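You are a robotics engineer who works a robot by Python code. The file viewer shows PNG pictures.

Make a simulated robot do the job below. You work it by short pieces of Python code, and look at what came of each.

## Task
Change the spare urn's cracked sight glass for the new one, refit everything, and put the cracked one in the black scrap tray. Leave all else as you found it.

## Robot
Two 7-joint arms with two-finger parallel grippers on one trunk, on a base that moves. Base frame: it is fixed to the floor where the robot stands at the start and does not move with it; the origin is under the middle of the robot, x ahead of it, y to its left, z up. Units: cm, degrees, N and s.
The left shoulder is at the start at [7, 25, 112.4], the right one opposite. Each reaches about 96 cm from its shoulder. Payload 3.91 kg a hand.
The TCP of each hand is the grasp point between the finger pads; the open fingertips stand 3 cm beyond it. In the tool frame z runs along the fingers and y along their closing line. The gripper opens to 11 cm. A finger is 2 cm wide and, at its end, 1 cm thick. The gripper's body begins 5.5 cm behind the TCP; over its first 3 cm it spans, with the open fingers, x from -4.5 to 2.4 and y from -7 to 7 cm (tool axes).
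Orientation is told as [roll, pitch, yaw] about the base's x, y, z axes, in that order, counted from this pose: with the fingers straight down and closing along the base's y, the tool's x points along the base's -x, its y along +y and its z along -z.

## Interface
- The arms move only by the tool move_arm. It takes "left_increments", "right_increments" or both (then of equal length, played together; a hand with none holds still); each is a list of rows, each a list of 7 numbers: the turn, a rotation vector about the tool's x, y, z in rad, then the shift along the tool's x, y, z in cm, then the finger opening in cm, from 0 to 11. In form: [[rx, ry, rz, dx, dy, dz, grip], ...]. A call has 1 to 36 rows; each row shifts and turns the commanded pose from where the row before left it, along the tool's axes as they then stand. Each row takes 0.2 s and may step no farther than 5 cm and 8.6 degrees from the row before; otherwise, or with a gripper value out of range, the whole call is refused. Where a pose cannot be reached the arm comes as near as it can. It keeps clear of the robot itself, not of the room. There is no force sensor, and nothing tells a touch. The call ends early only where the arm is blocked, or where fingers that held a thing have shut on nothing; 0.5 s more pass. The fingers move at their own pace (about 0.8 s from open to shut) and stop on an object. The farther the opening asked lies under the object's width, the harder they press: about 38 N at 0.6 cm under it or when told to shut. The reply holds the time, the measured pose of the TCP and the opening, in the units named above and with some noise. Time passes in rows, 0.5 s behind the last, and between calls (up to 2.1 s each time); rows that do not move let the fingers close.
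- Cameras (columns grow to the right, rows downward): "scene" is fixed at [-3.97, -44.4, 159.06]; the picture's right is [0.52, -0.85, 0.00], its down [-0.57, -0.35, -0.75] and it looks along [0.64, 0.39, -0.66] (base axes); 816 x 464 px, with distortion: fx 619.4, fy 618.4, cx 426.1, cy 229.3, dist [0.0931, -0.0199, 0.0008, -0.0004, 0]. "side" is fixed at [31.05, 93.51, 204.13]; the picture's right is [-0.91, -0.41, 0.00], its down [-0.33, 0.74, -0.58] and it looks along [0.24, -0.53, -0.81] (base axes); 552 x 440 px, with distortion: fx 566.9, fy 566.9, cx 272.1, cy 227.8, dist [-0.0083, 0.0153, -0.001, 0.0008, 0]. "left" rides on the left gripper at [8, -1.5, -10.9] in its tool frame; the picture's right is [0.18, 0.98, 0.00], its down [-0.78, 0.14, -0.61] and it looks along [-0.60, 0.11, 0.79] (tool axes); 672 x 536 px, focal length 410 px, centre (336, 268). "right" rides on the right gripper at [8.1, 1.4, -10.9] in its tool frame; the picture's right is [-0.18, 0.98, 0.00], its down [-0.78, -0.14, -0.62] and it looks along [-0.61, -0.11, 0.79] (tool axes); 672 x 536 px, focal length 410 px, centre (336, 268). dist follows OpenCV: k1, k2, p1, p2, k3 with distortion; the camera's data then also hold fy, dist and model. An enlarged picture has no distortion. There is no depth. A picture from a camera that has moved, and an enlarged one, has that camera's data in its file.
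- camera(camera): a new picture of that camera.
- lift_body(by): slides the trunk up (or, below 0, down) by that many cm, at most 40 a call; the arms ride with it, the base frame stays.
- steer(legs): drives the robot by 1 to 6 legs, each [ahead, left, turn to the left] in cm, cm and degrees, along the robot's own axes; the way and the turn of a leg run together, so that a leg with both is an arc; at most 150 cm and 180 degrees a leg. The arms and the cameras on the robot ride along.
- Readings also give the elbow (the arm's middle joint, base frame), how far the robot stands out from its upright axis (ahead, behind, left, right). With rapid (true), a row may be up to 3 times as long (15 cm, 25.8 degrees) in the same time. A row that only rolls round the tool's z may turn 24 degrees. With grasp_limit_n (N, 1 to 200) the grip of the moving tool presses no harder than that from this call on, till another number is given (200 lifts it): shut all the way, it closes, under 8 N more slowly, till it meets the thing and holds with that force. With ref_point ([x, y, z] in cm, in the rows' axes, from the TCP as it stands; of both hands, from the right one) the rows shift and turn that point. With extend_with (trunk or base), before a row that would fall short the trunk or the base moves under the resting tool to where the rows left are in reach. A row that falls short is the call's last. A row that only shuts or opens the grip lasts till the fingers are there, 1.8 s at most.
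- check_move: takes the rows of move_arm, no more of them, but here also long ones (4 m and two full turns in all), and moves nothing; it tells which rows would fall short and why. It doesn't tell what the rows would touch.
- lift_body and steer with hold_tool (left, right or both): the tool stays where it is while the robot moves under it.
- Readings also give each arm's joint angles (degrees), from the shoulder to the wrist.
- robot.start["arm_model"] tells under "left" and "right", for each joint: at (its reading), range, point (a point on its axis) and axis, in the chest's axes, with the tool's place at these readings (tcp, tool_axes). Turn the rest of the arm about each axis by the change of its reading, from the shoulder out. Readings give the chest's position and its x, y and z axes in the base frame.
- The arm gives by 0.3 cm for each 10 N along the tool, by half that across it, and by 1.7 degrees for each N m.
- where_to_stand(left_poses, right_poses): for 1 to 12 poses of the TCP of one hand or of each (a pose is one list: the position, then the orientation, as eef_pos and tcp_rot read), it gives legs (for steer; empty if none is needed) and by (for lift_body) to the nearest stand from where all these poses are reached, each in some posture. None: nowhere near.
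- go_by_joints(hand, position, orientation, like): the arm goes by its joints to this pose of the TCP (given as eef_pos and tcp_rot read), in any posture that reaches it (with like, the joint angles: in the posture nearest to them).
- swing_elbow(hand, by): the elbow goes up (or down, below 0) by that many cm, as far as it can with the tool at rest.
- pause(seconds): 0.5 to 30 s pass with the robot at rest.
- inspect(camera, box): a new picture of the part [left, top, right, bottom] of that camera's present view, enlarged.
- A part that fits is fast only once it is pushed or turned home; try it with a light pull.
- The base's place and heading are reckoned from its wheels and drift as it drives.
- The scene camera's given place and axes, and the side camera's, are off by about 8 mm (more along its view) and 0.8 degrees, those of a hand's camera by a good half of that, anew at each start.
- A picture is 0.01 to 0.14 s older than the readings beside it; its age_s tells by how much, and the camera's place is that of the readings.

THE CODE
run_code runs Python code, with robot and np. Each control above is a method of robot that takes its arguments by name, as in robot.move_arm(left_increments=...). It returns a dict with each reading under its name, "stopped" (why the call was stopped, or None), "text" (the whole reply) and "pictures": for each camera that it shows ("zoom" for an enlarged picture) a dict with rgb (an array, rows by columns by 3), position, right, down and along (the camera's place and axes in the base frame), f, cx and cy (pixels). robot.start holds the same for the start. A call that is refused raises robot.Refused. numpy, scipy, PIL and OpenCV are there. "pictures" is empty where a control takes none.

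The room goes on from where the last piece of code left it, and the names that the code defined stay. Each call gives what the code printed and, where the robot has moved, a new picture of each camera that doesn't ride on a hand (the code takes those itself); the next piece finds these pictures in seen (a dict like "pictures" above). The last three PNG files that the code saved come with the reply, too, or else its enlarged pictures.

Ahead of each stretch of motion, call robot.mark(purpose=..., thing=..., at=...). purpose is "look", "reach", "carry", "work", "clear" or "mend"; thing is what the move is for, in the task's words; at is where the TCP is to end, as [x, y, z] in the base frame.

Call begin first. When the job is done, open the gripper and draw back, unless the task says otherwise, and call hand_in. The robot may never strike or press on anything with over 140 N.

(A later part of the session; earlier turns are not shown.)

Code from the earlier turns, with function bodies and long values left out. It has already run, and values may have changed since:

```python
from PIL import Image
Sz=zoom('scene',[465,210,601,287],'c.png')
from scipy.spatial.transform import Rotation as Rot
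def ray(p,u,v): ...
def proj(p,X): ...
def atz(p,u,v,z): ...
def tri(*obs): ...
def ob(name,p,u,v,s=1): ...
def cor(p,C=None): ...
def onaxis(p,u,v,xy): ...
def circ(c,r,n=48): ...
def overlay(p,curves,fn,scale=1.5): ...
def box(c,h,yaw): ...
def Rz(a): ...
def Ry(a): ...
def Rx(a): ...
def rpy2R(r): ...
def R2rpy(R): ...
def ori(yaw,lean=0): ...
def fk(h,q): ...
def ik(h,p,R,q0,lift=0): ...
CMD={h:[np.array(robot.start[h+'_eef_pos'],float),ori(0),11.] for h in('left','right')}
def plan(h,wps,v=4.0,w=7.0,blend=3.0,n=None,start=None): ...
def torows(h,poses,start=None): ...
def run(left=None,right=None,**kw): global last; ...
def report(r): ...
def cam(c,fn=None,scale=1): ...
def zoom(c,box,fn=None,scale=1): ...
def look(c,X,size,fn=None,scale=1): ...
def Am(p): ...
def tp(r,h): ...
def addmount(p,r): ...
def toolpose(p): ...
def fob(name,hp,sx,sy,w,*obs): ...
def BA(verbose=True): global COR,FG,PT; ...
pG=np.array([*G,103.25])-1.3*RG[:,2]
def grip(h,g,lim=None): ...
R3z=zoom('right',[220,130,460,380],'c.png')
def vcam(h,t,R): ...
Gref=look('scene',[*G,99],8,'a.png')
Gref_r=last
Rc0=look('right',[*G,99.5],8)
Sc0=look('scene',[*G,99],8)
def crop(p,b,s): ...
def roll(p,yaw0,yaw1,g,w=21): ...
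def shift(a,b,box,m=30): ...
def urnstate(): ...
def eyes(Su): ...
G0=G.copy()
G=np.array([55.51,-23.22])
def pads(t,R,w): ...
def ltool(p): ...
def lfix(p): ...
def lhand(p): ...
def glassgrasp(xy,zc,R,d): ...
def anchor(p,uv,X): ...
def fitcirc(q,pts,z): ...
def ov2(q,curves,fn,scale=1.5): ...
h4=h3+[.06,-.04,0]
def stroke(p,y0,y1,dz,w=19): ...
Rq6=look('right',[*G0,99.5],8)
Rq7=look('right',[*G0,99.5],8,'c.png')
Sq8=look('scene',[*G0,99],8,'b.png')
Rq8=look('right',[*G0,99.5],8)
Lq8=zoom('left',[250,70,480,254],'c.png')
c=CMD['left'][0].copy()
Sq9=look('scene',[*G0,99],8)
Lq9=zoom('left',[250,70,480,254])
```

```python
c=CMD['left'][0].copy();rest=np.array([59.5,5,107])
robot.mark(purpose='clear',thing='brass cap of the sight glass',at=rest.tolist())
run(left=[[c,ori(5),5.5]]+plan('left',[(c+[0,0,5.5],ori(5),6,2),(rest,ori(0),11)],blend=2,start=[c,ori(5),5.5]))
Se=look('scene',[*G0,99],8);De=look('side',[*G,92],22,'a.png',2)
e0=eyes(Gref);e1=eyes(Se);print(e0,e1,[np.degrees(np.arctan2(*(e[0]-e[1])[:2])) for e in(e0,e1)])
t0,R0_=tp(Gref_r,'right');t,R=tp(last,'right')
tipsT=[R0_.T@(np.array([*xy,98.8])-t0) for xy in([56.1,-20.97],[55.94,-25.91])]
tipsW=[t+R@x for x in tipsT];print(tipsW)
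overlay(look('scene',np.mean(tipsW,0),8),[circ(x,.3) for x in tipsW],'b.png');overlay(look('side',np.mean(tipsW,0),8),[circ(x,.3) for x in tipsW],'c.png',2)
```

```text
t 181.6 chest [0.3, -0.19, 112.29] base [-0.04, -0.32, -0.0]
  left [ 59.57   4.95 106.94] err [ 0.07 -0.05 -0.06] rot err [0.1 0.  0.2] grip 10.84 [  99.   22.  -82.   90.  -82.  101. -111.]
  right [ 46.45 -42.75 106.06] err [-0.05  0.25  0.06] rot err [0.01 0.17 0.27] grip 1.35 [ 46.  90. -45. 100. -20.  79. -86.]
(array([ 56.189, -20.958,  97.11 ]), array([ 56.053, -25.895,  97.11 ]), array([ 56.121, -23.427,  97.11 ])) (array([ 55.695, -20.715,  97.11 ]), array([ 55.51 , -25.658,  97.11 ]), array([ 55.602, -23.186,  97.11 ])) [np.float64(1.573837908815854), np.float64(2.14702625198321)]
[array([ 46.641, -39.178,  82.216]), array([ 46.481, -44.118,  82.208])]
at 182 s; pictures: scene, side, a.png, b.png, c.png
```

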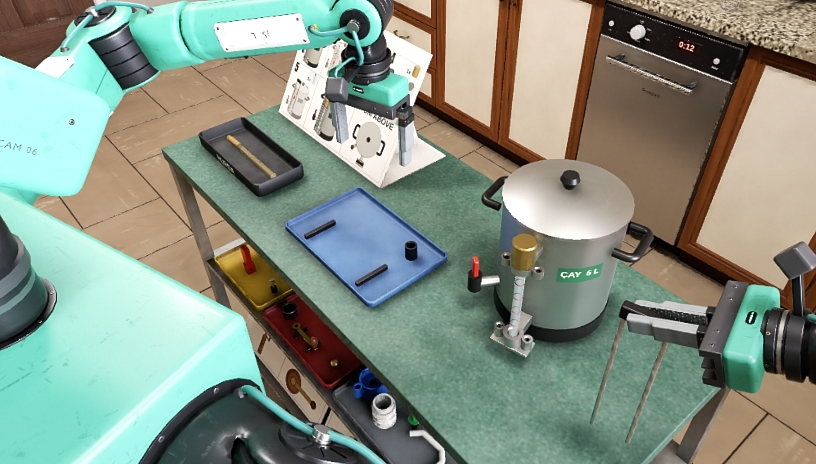

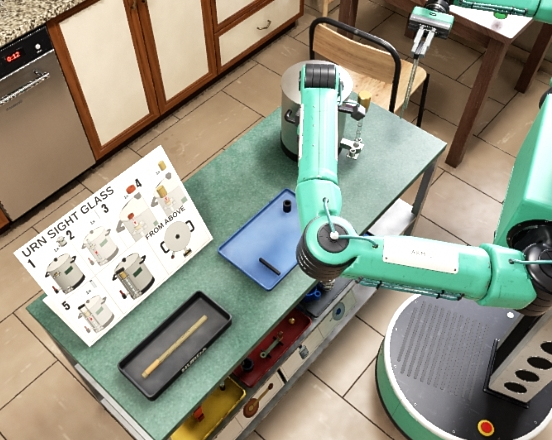

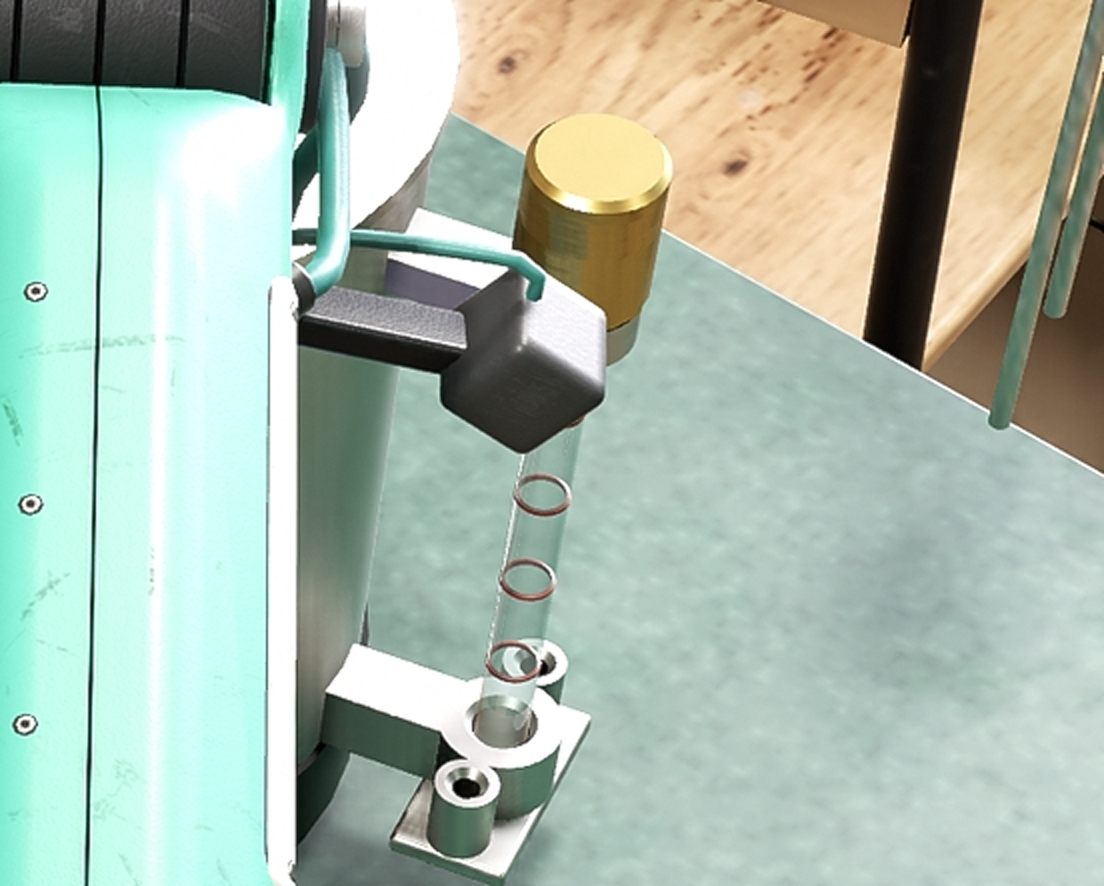

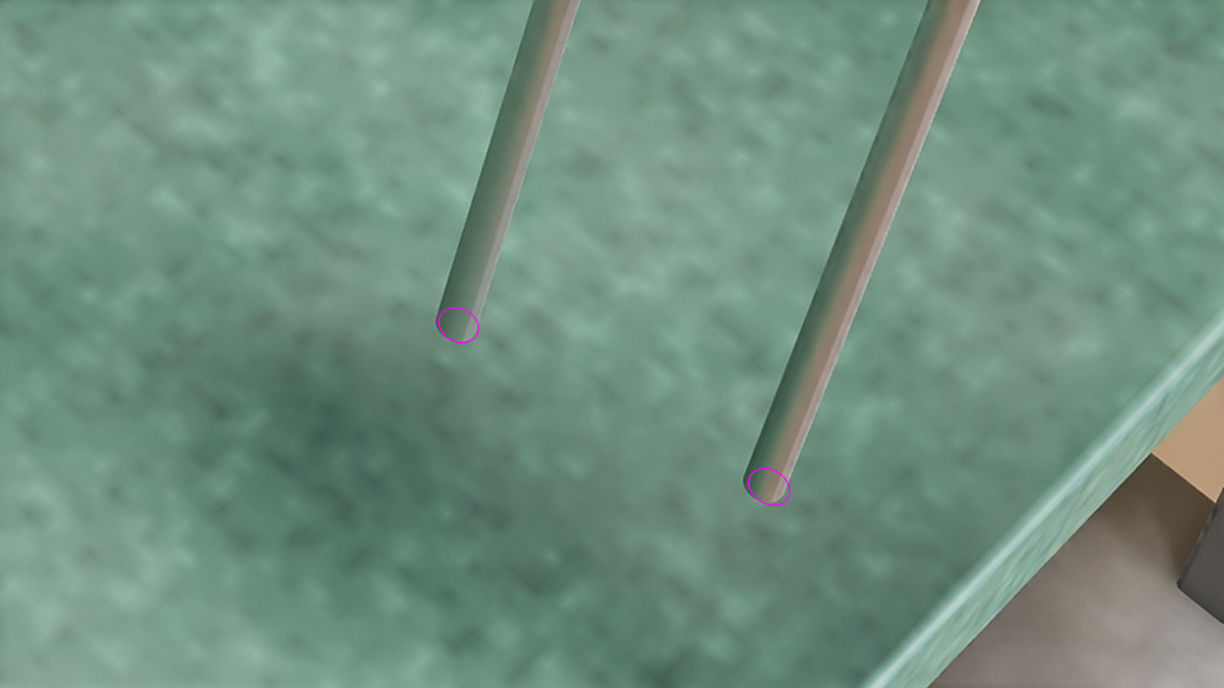

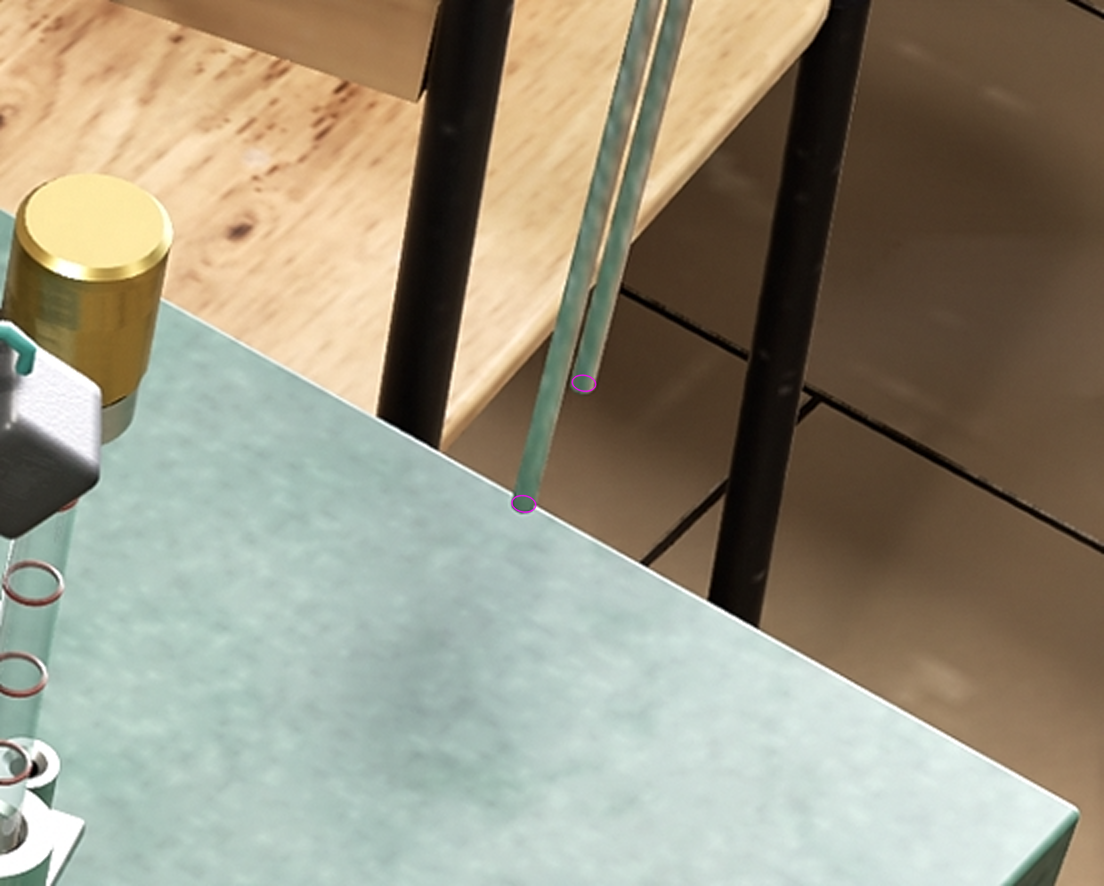

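```python
RG2=ori(-92.25,70);pG2=pG+[-.08-.53,.24-.05,0]
robot.mark(purpose='carry',thing='guard of the sight glass',at=(pG2+[0,0,18]).tolist())
run(right=plan('right',[([47,-33,118],None,0),(pG2+[-5.5,0,22.3],RG2,0),(pG2+[0,0,22.3],RG2,0,2.2),(pG2+[0,0,18],RG2,0,1.2)],blend=2),grasp_limit_n=28)
Sg1=look('scene',[*G0,99],8);Dg1=look('side',[*G,100],8)
eL=np.array([56.1,-20.97])+(e1[0]-e0[0])[:2];eR=np.array([55.94,-25.91])+(e1[1]-e0[1])[:2]
t,R=tp(last,'right');tipsW=[t+R@x for x in tipsT];print(tipsW,eL,eR)
cs=[circ([*e,97.11],.55) for e in(eL,eR)]+[circ([*e,z],.3) for e in(eL,eR) for z in(tipsW[0][2],101,104)]+[circ([*(eL+eR)/2,101.18],1.53)]
overlay(Sg1,cs,'a.png');overlay(Dg1,cs,'b.png',2)
```

```text
t 184.9 chest [0.54, -0.16, 111.83] base [-0.04, -0.32, -0.0]
  left [ 59.54   4.94 106.95] err [ 0.04 -0.06 -0.05] rot err [0.2 0.  0.2] grip 10.84 [ 100.   22.  -82.   90.  -81.  102. -111.]
  right [ 55.35 -24.32 121.51] err [-0.022  0.151 -0.185] rot err [ 0.    0.1  -0.17] grip 1.35 [ 77.  60. -46. 100. -42.  72. -43.]
[array([ 55.625, -20.753,  97.666]), array([ 55.389, -25.69 ,  97.658])] [ 55.606 -20.727] [ 55.397 -25.672]
at 185 s; pictures: scene, side, a.png, b.png
```

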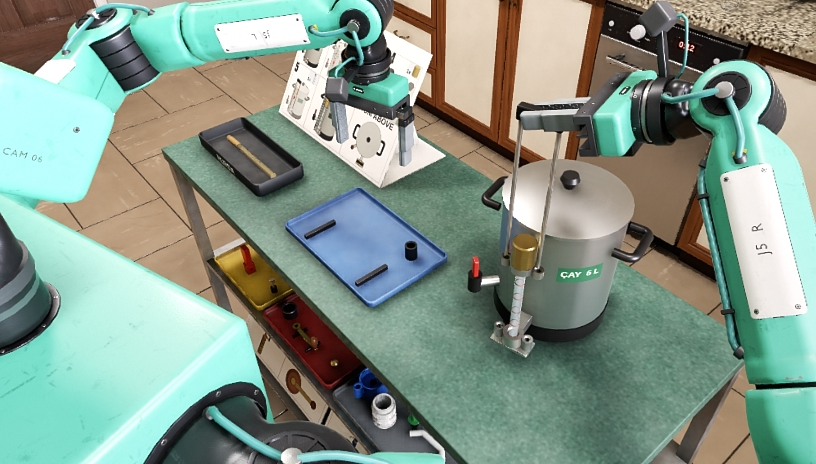

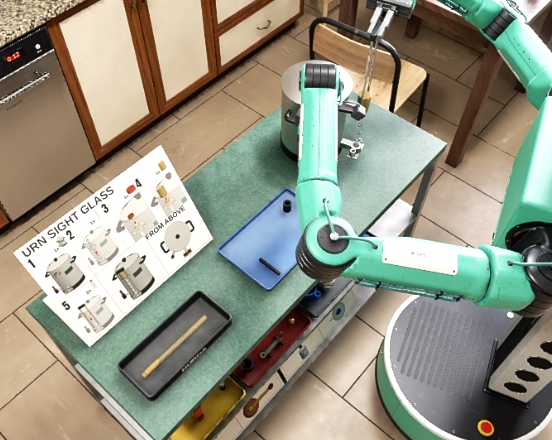

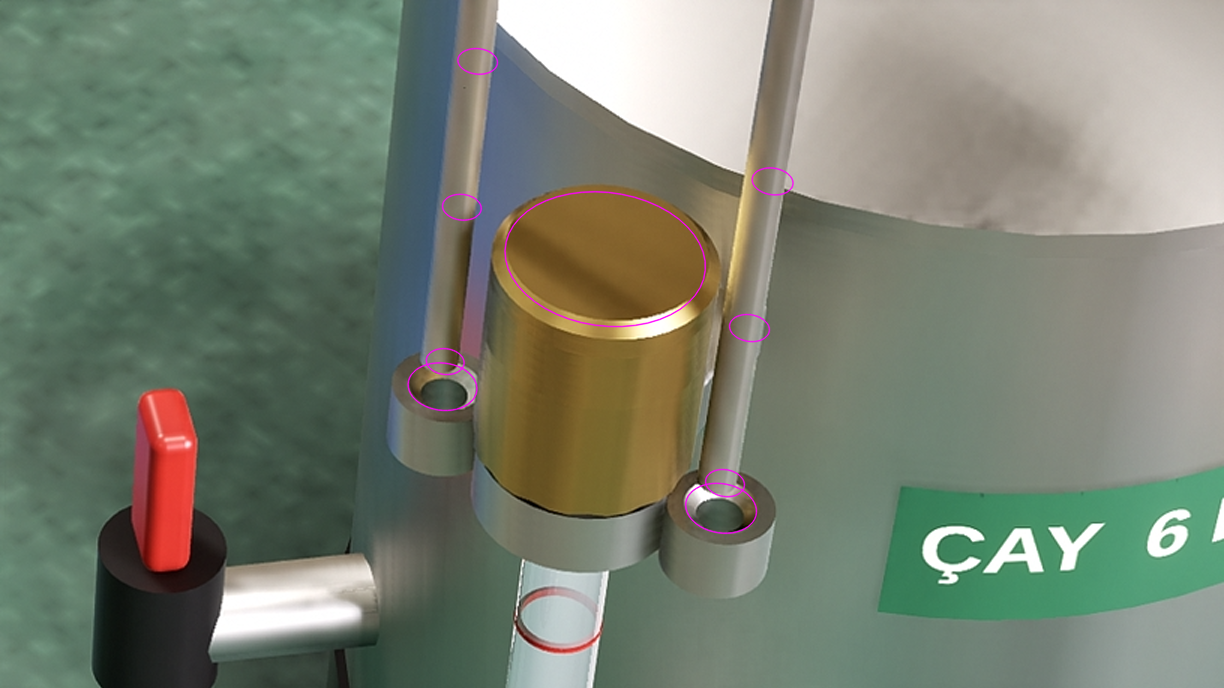

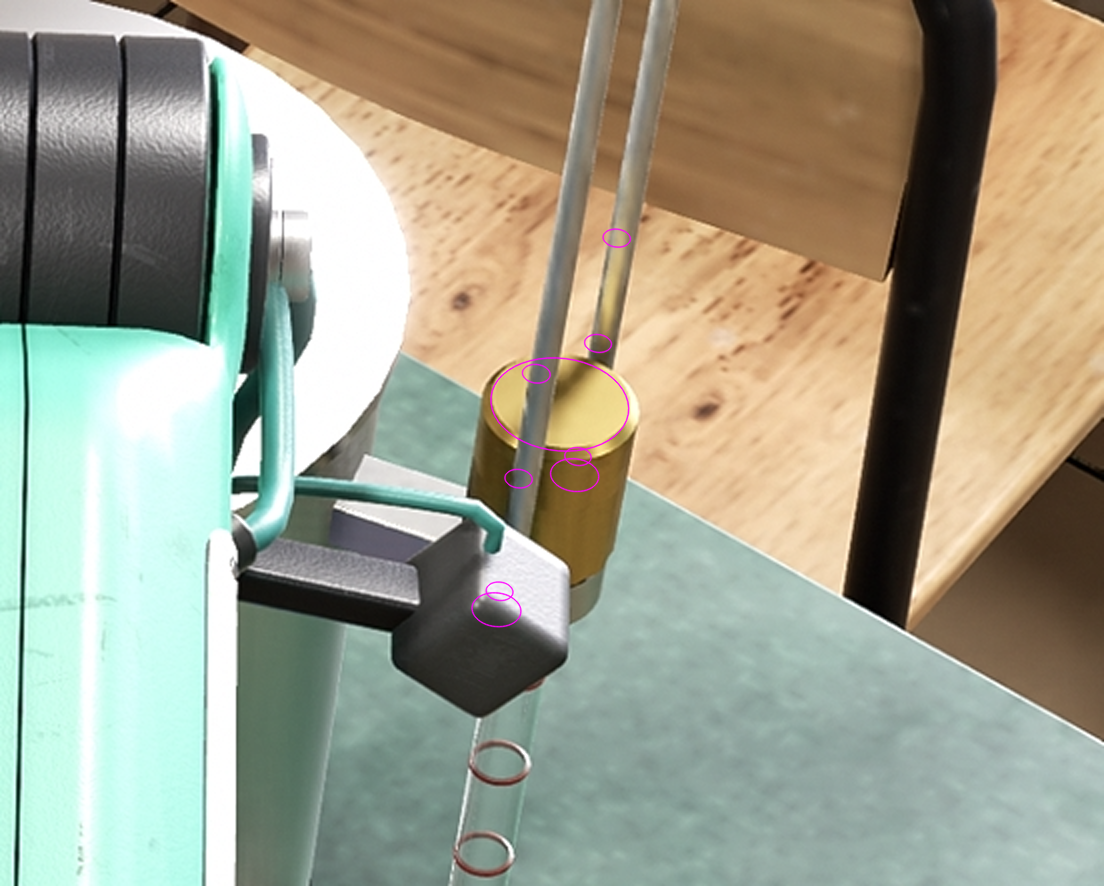

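```python
pG3=pG2+[.11,0,0]
robot.mark(purpose='work',thing='guard of the sight glass',at=pG3.tolist())
run(right=plan('right',[(pG3+[0,0,17.85],RG2,0,.2),(pG3+[0,0,16.6],RG2,0,.45)],blend=1))
Rz6=zoom('right',[220,130,460,380]);sl=shift(R3z,Rz6,[265,150,345,380]);print(sl)
Sg2b=look('scene',[*G0,99],8,'a.png');urnstate()
if np.abs(sl[0]).max()<2.5 and abs(last['right_eef_pos'][2]-CMD['right'][0][2])<.25:
    run(right=plan('right',[(pG3+[0,0,2.7],RG2,0,1.6)],blend=2))
    Sg3=zoom('scene',[450,285,586,362]);Dg3=look('side',[*G,84],8)
    t,R=tp(last,'right');tipsW=[t+R@x for x in tipsT];print(tipsW)
    cs=[circ([*e,81.88],.55) for e in(eL,eR)]+[circ([*e,z],.3) for e in(eL,eR) for z in(tipsW[0][2],86)]
    overlay(Sg3,cs,'b.png');overlay(Dg3,cs,'c.png',2)
```

```text
t 186.5 chest [0.53, -0.16, 111.83] base [-0.04, -0.32, -0.0]
  left [ 59.54   4.94 106.96] err [ 0.04 -0.06 -0.04] rot err [0.2 0.  0.2] grip 10.84 [ 100.   22.  -82.   90.  -81.  102. -111.]
  right [ 55.42 -24.46 120.13] err [-0.062  0.011 -0.165] rot err [ 0.    0.1  -0.17] grip 1.35 [ 75.  60. -46. 100. -42.  71. -45.]
(array([0.053, 0.485]), 0.99)
lower (array([-17.213,  11.087]), 0.85) base (array([-8.379, 13.058]), 0.98) upper (array([-18.935,  11.09 ]), 0.83) (array([-17.892,   9.086]), 0.79)
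t 189.0 chest [0.43, -0.07, 111.52] base [-0.04, -0.32, -0.0]
  left [ 59.55   4.96 106.97] err [ 0.05 -0.04 -0.03] rot err [0.2 0.  0.2] grip 10.84 [ 100.   22.  -82.   89.  -81.  102. -111.]
  right [ 55.34 -24.37 106.4 ] err [-0.142  0.101  0.005] rot err [ 0.1  -0.   -0.25] grip 1.35 [ 59.  65. -48. 105. -42.  64. -60.]
[array([ 55.665, -20.764,  82.563]), array([ 55.421, -25.701,  82.546])]
at 189 s; pictures: scene, side, a.png, b.png, c.png
```

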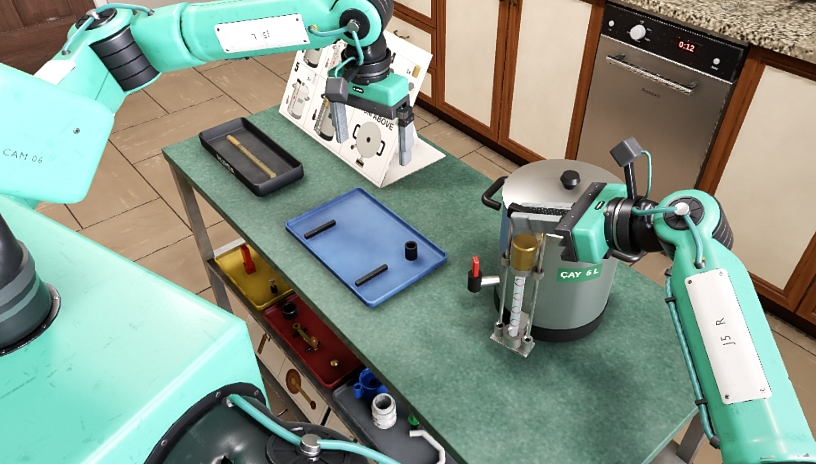

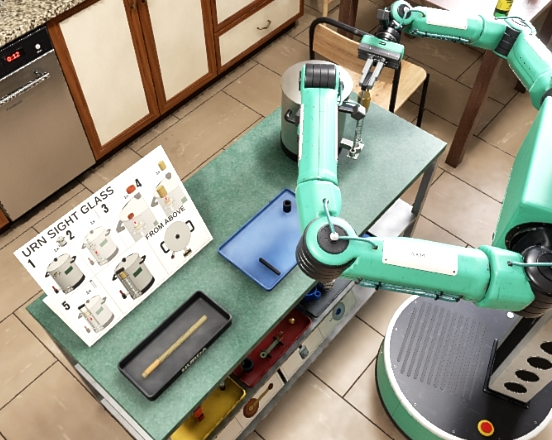

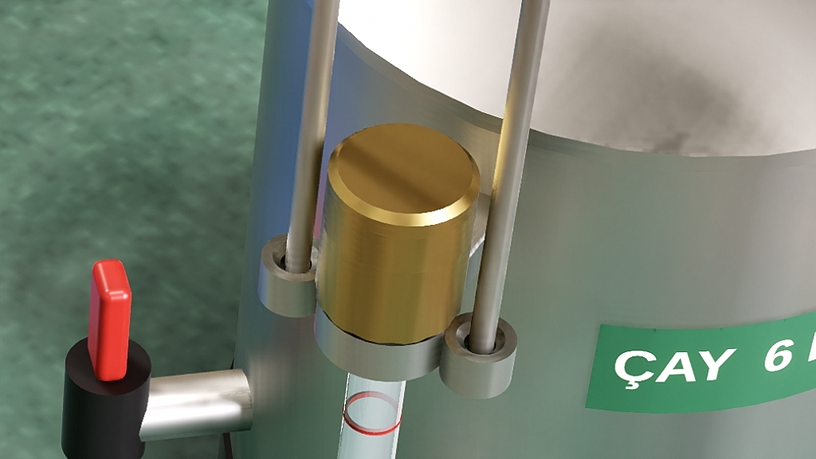

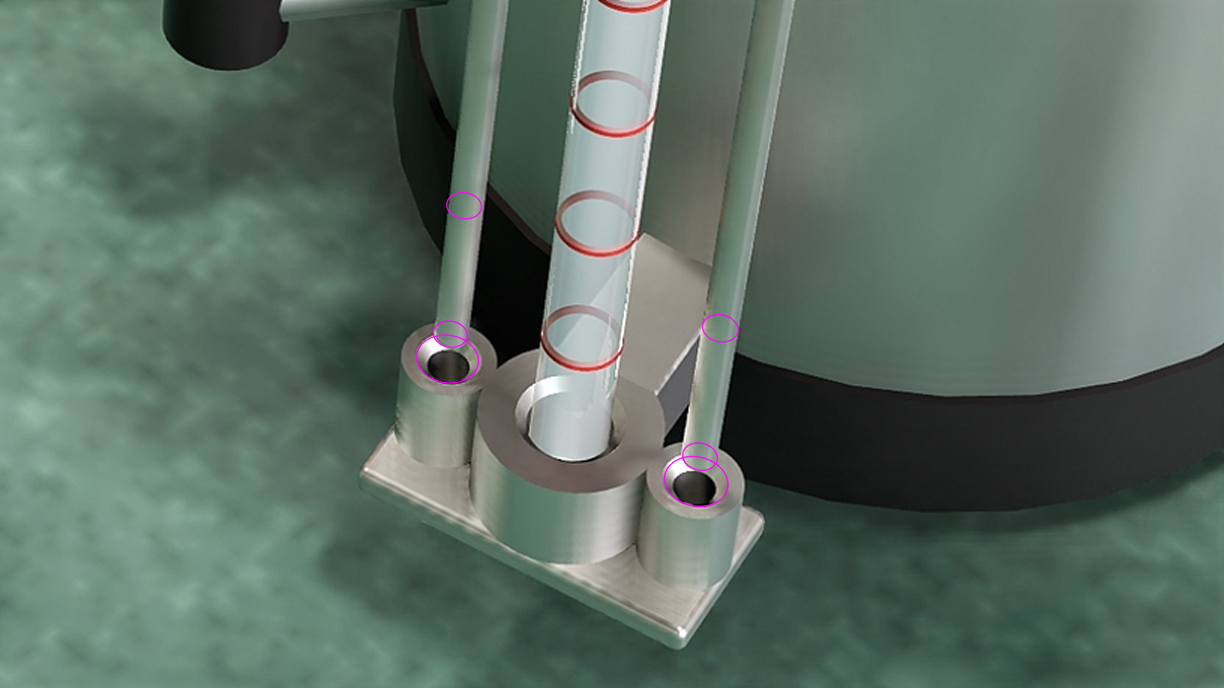

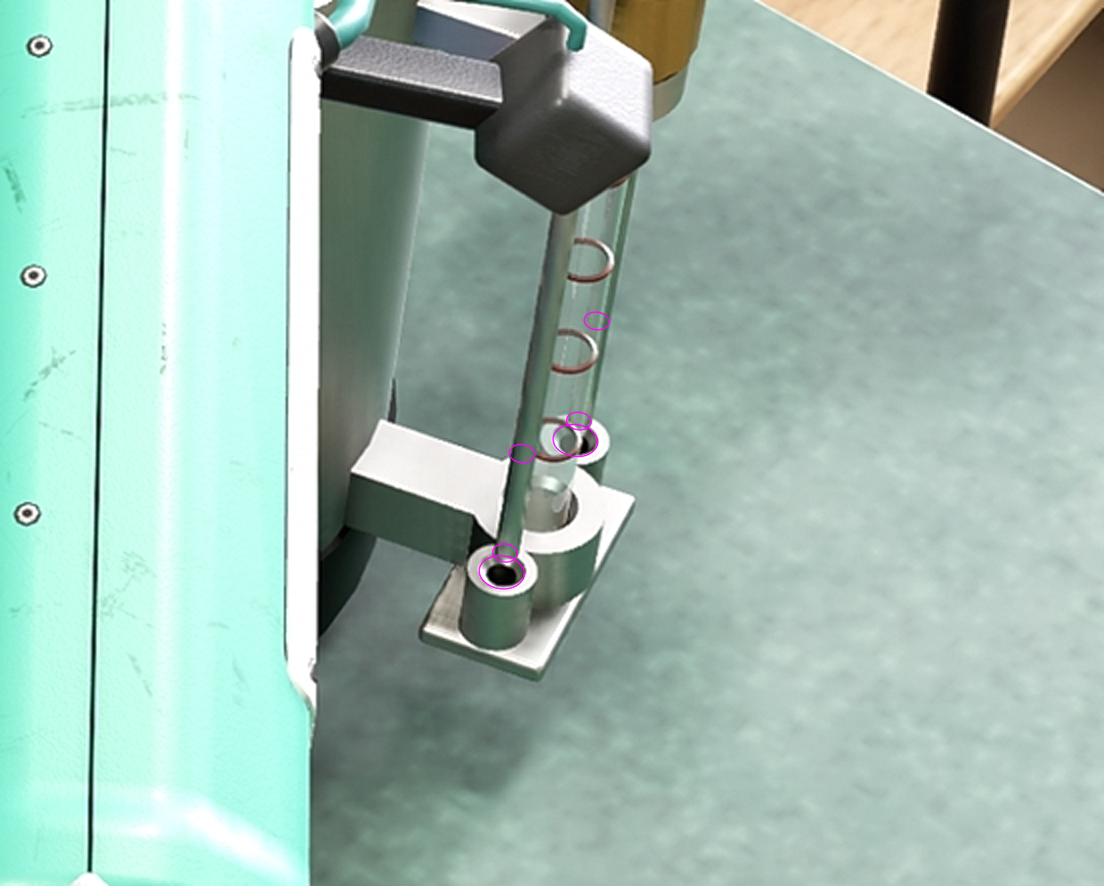

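```python
hm=pG3.copy();hm[2]=103.55
run(right=plan('right',[(hm,RG2,0,.55)],blend=1.5))
Sg4=zoom('scene',[450,285,586,362],'a.png');Sg5=zoom('scene',[465,210,601,287],'b.png');Rz7=zoom('right',[220,130,460,380]);print(shift(R3z,Rz7,[265,150,345,380]));urnstate()
```

```text
t 190.6 chest [0.33, -0.05, 111.75] base [-0.04, -0.32, -0.0]
  left [ 59.5    4.76 106.85] err [ 0.   -0.24 -0.15] rot err [0.2 0.  0.2] grip 10.84 [ 100.   22.  -82.   89.  -81.  102. -111.]
  right [ 55.4  -24.45 103.86] err [-0.082  0.021  0.31 ] rot err [-0.   -0.07 -0.04] grip 1.35 [ 56.  65. -49. 105. -42.  62. -63.]
(array([-0.062,  0.094]), 0.99)
lower (array([-17.083,  11.028]), 0.82) base (array([-8.317, 13.013]), 0.99) upper (array([-19.124,  11.233]), 0.85) (array([-17.951,   9.206]), 0.64)
at 191 s; pictures: scene, side, a.png, b.png
```

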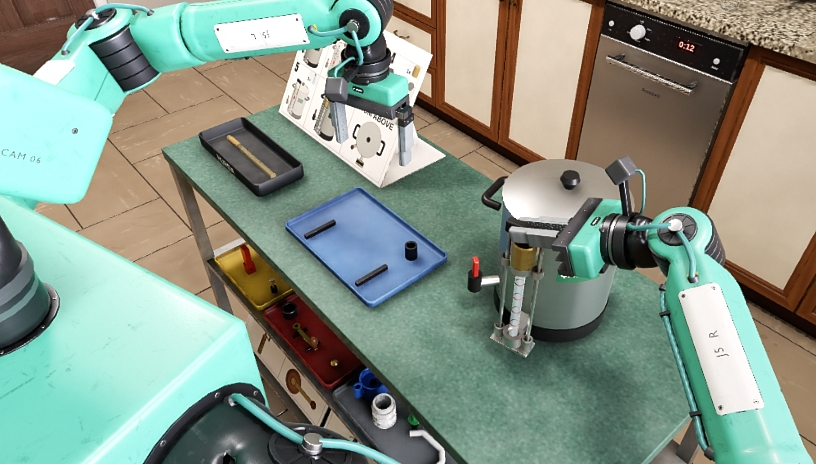

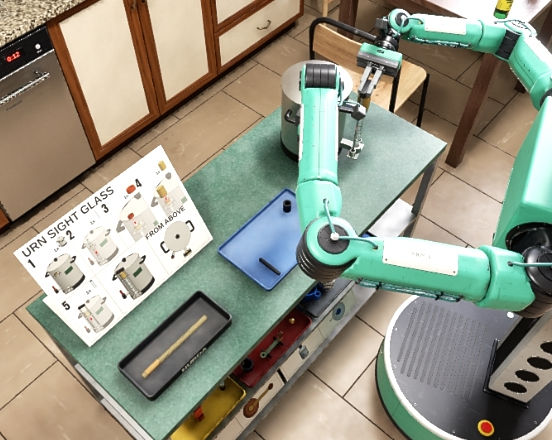

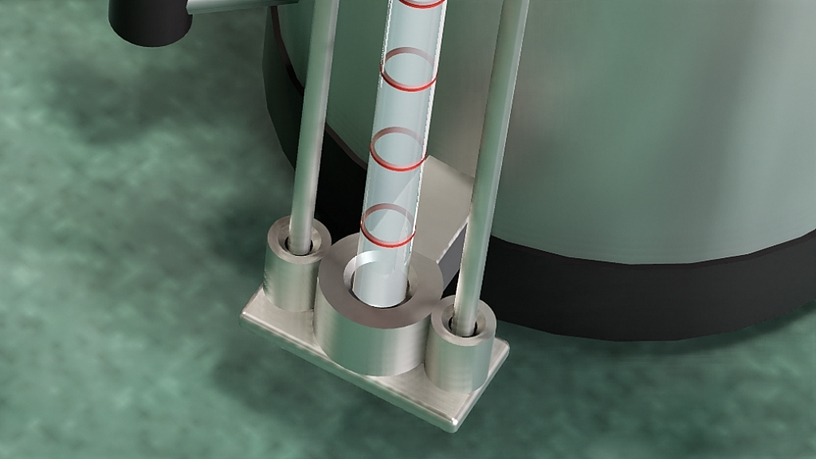

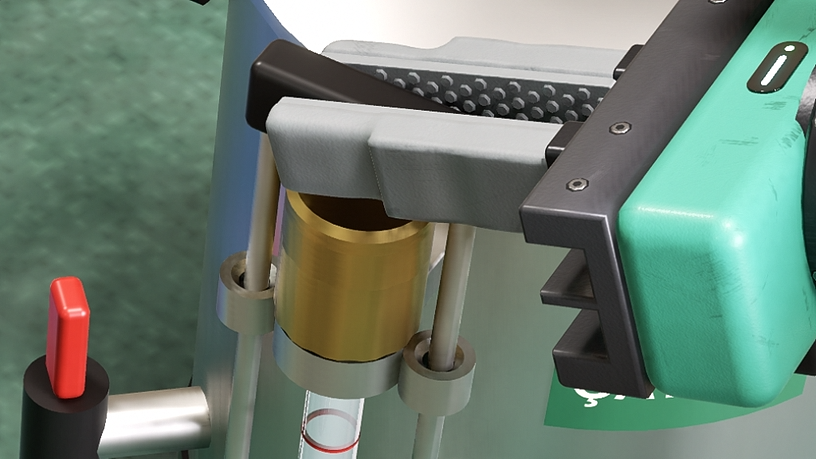

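```python
c=hm+[0,0,.25];back=np.array([47,-41,110.])
robot.mark(purpose='clear',thing='guard of the sight glass',at=back.tolist())
run(right=[[c,RG2,0],[c,RG2,4]]+plan('right',[(c-7*RG2[:,2],RG2,5,2.2),(back,RG2,11)],blend=2,start=[c,RG2,4]))
Sf1=zoom('scene',[465,210,601,287]);Image.fromarray(np.vstack([Sz['rgb'],Sf1['rgb']])).save('a.png')
print('bar',shift(Sz,Sf1,[255,20,530,140]),'cap',shift(Sz,Sf1,[300,190,455,260]),'eye',shift(Sz,Sf1,[415,320,500,410]))
zoom('scene',[440,140,680,370],'b.png',1.5);zoom('side',[10,140,345,420],'c.png',2)
```

```text
t 193.4 chest [0.42, -0.17, 111.7] base [-0.04, -0.32, -0.0]
  left [ 59.54   4.75 106.82] err [ 0.04 -0.25 -0.18] rot err [0.2 0.  0.2] grip 10.84 [ 100.   22.  -82.   89.  -81.  102. -111.]
  right [ 46.97 -40.95 109.8 ] err [-0.03  0.05 -0.2 ] rot err [ 0.    0.1  -0.27] grip 10.99 [ 48.  89. -40. 102. -22.  78. -77.]
bar (array([-20.076,  10.112]), 0.99) cap (array([-19.166,  10.122]), 0.97) eye (array([-19.343,  11.154]), 0.97)
at 193 s; pictures: scene, side, a.png, b.png, c.png
```

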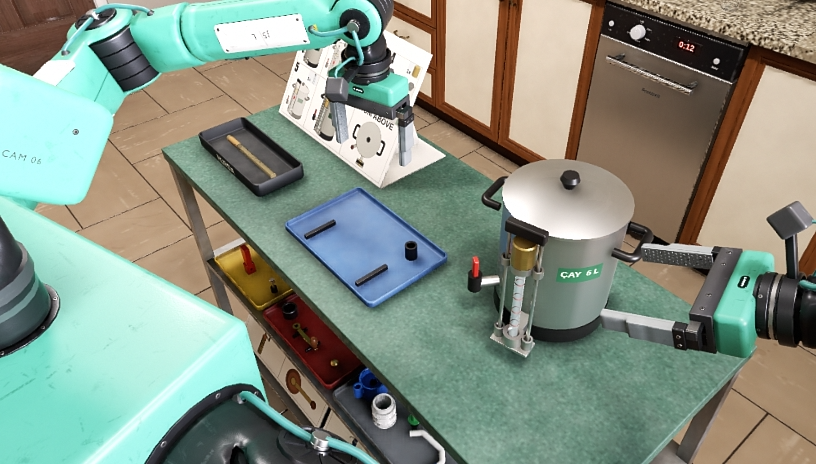

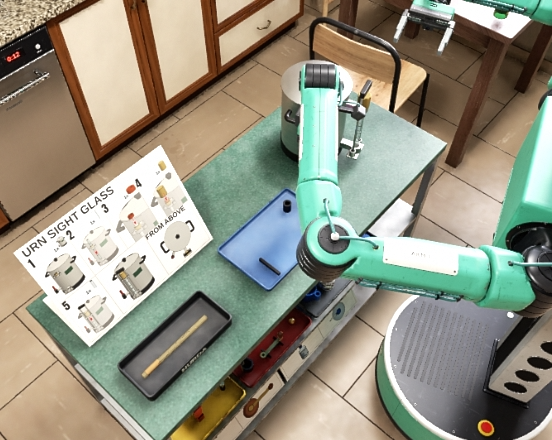

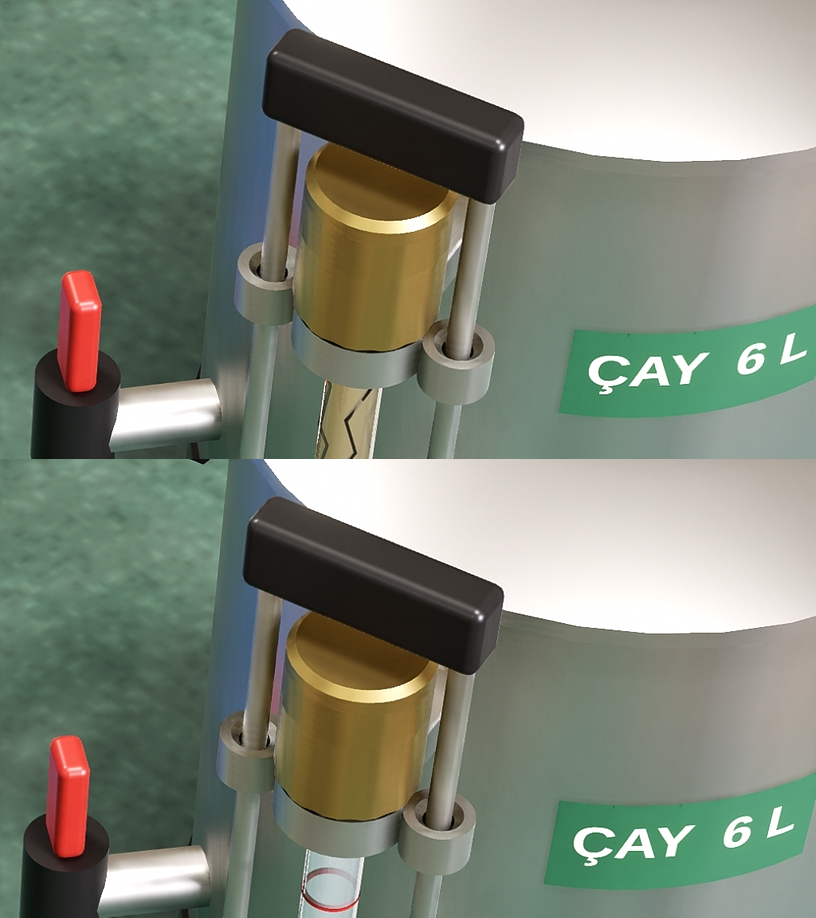

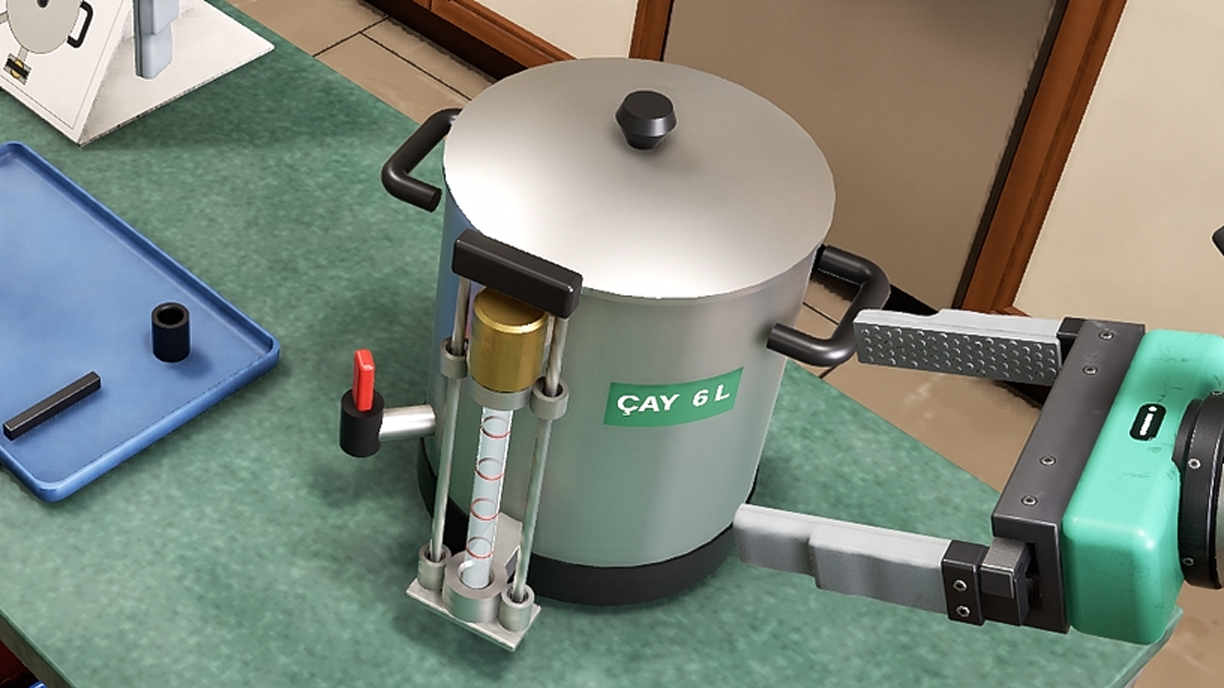

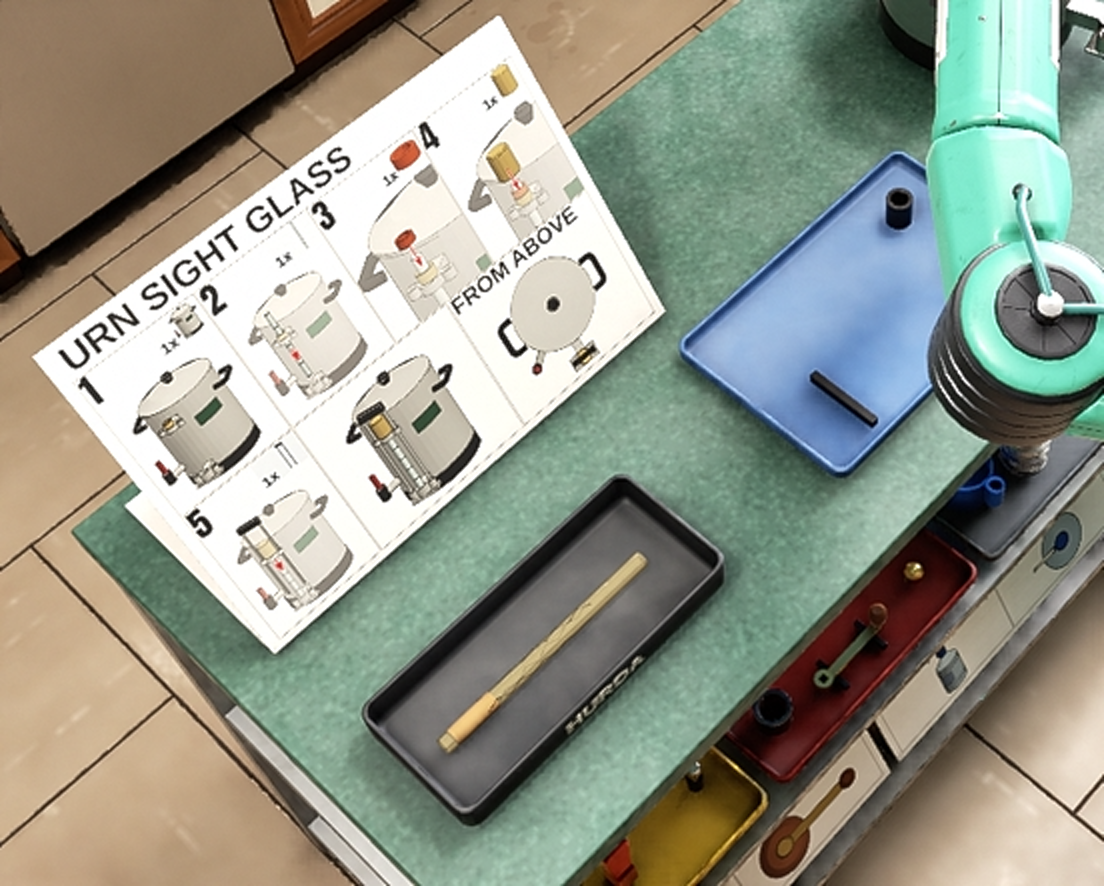

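Request:
hand_in()

```text
Handed in.
```

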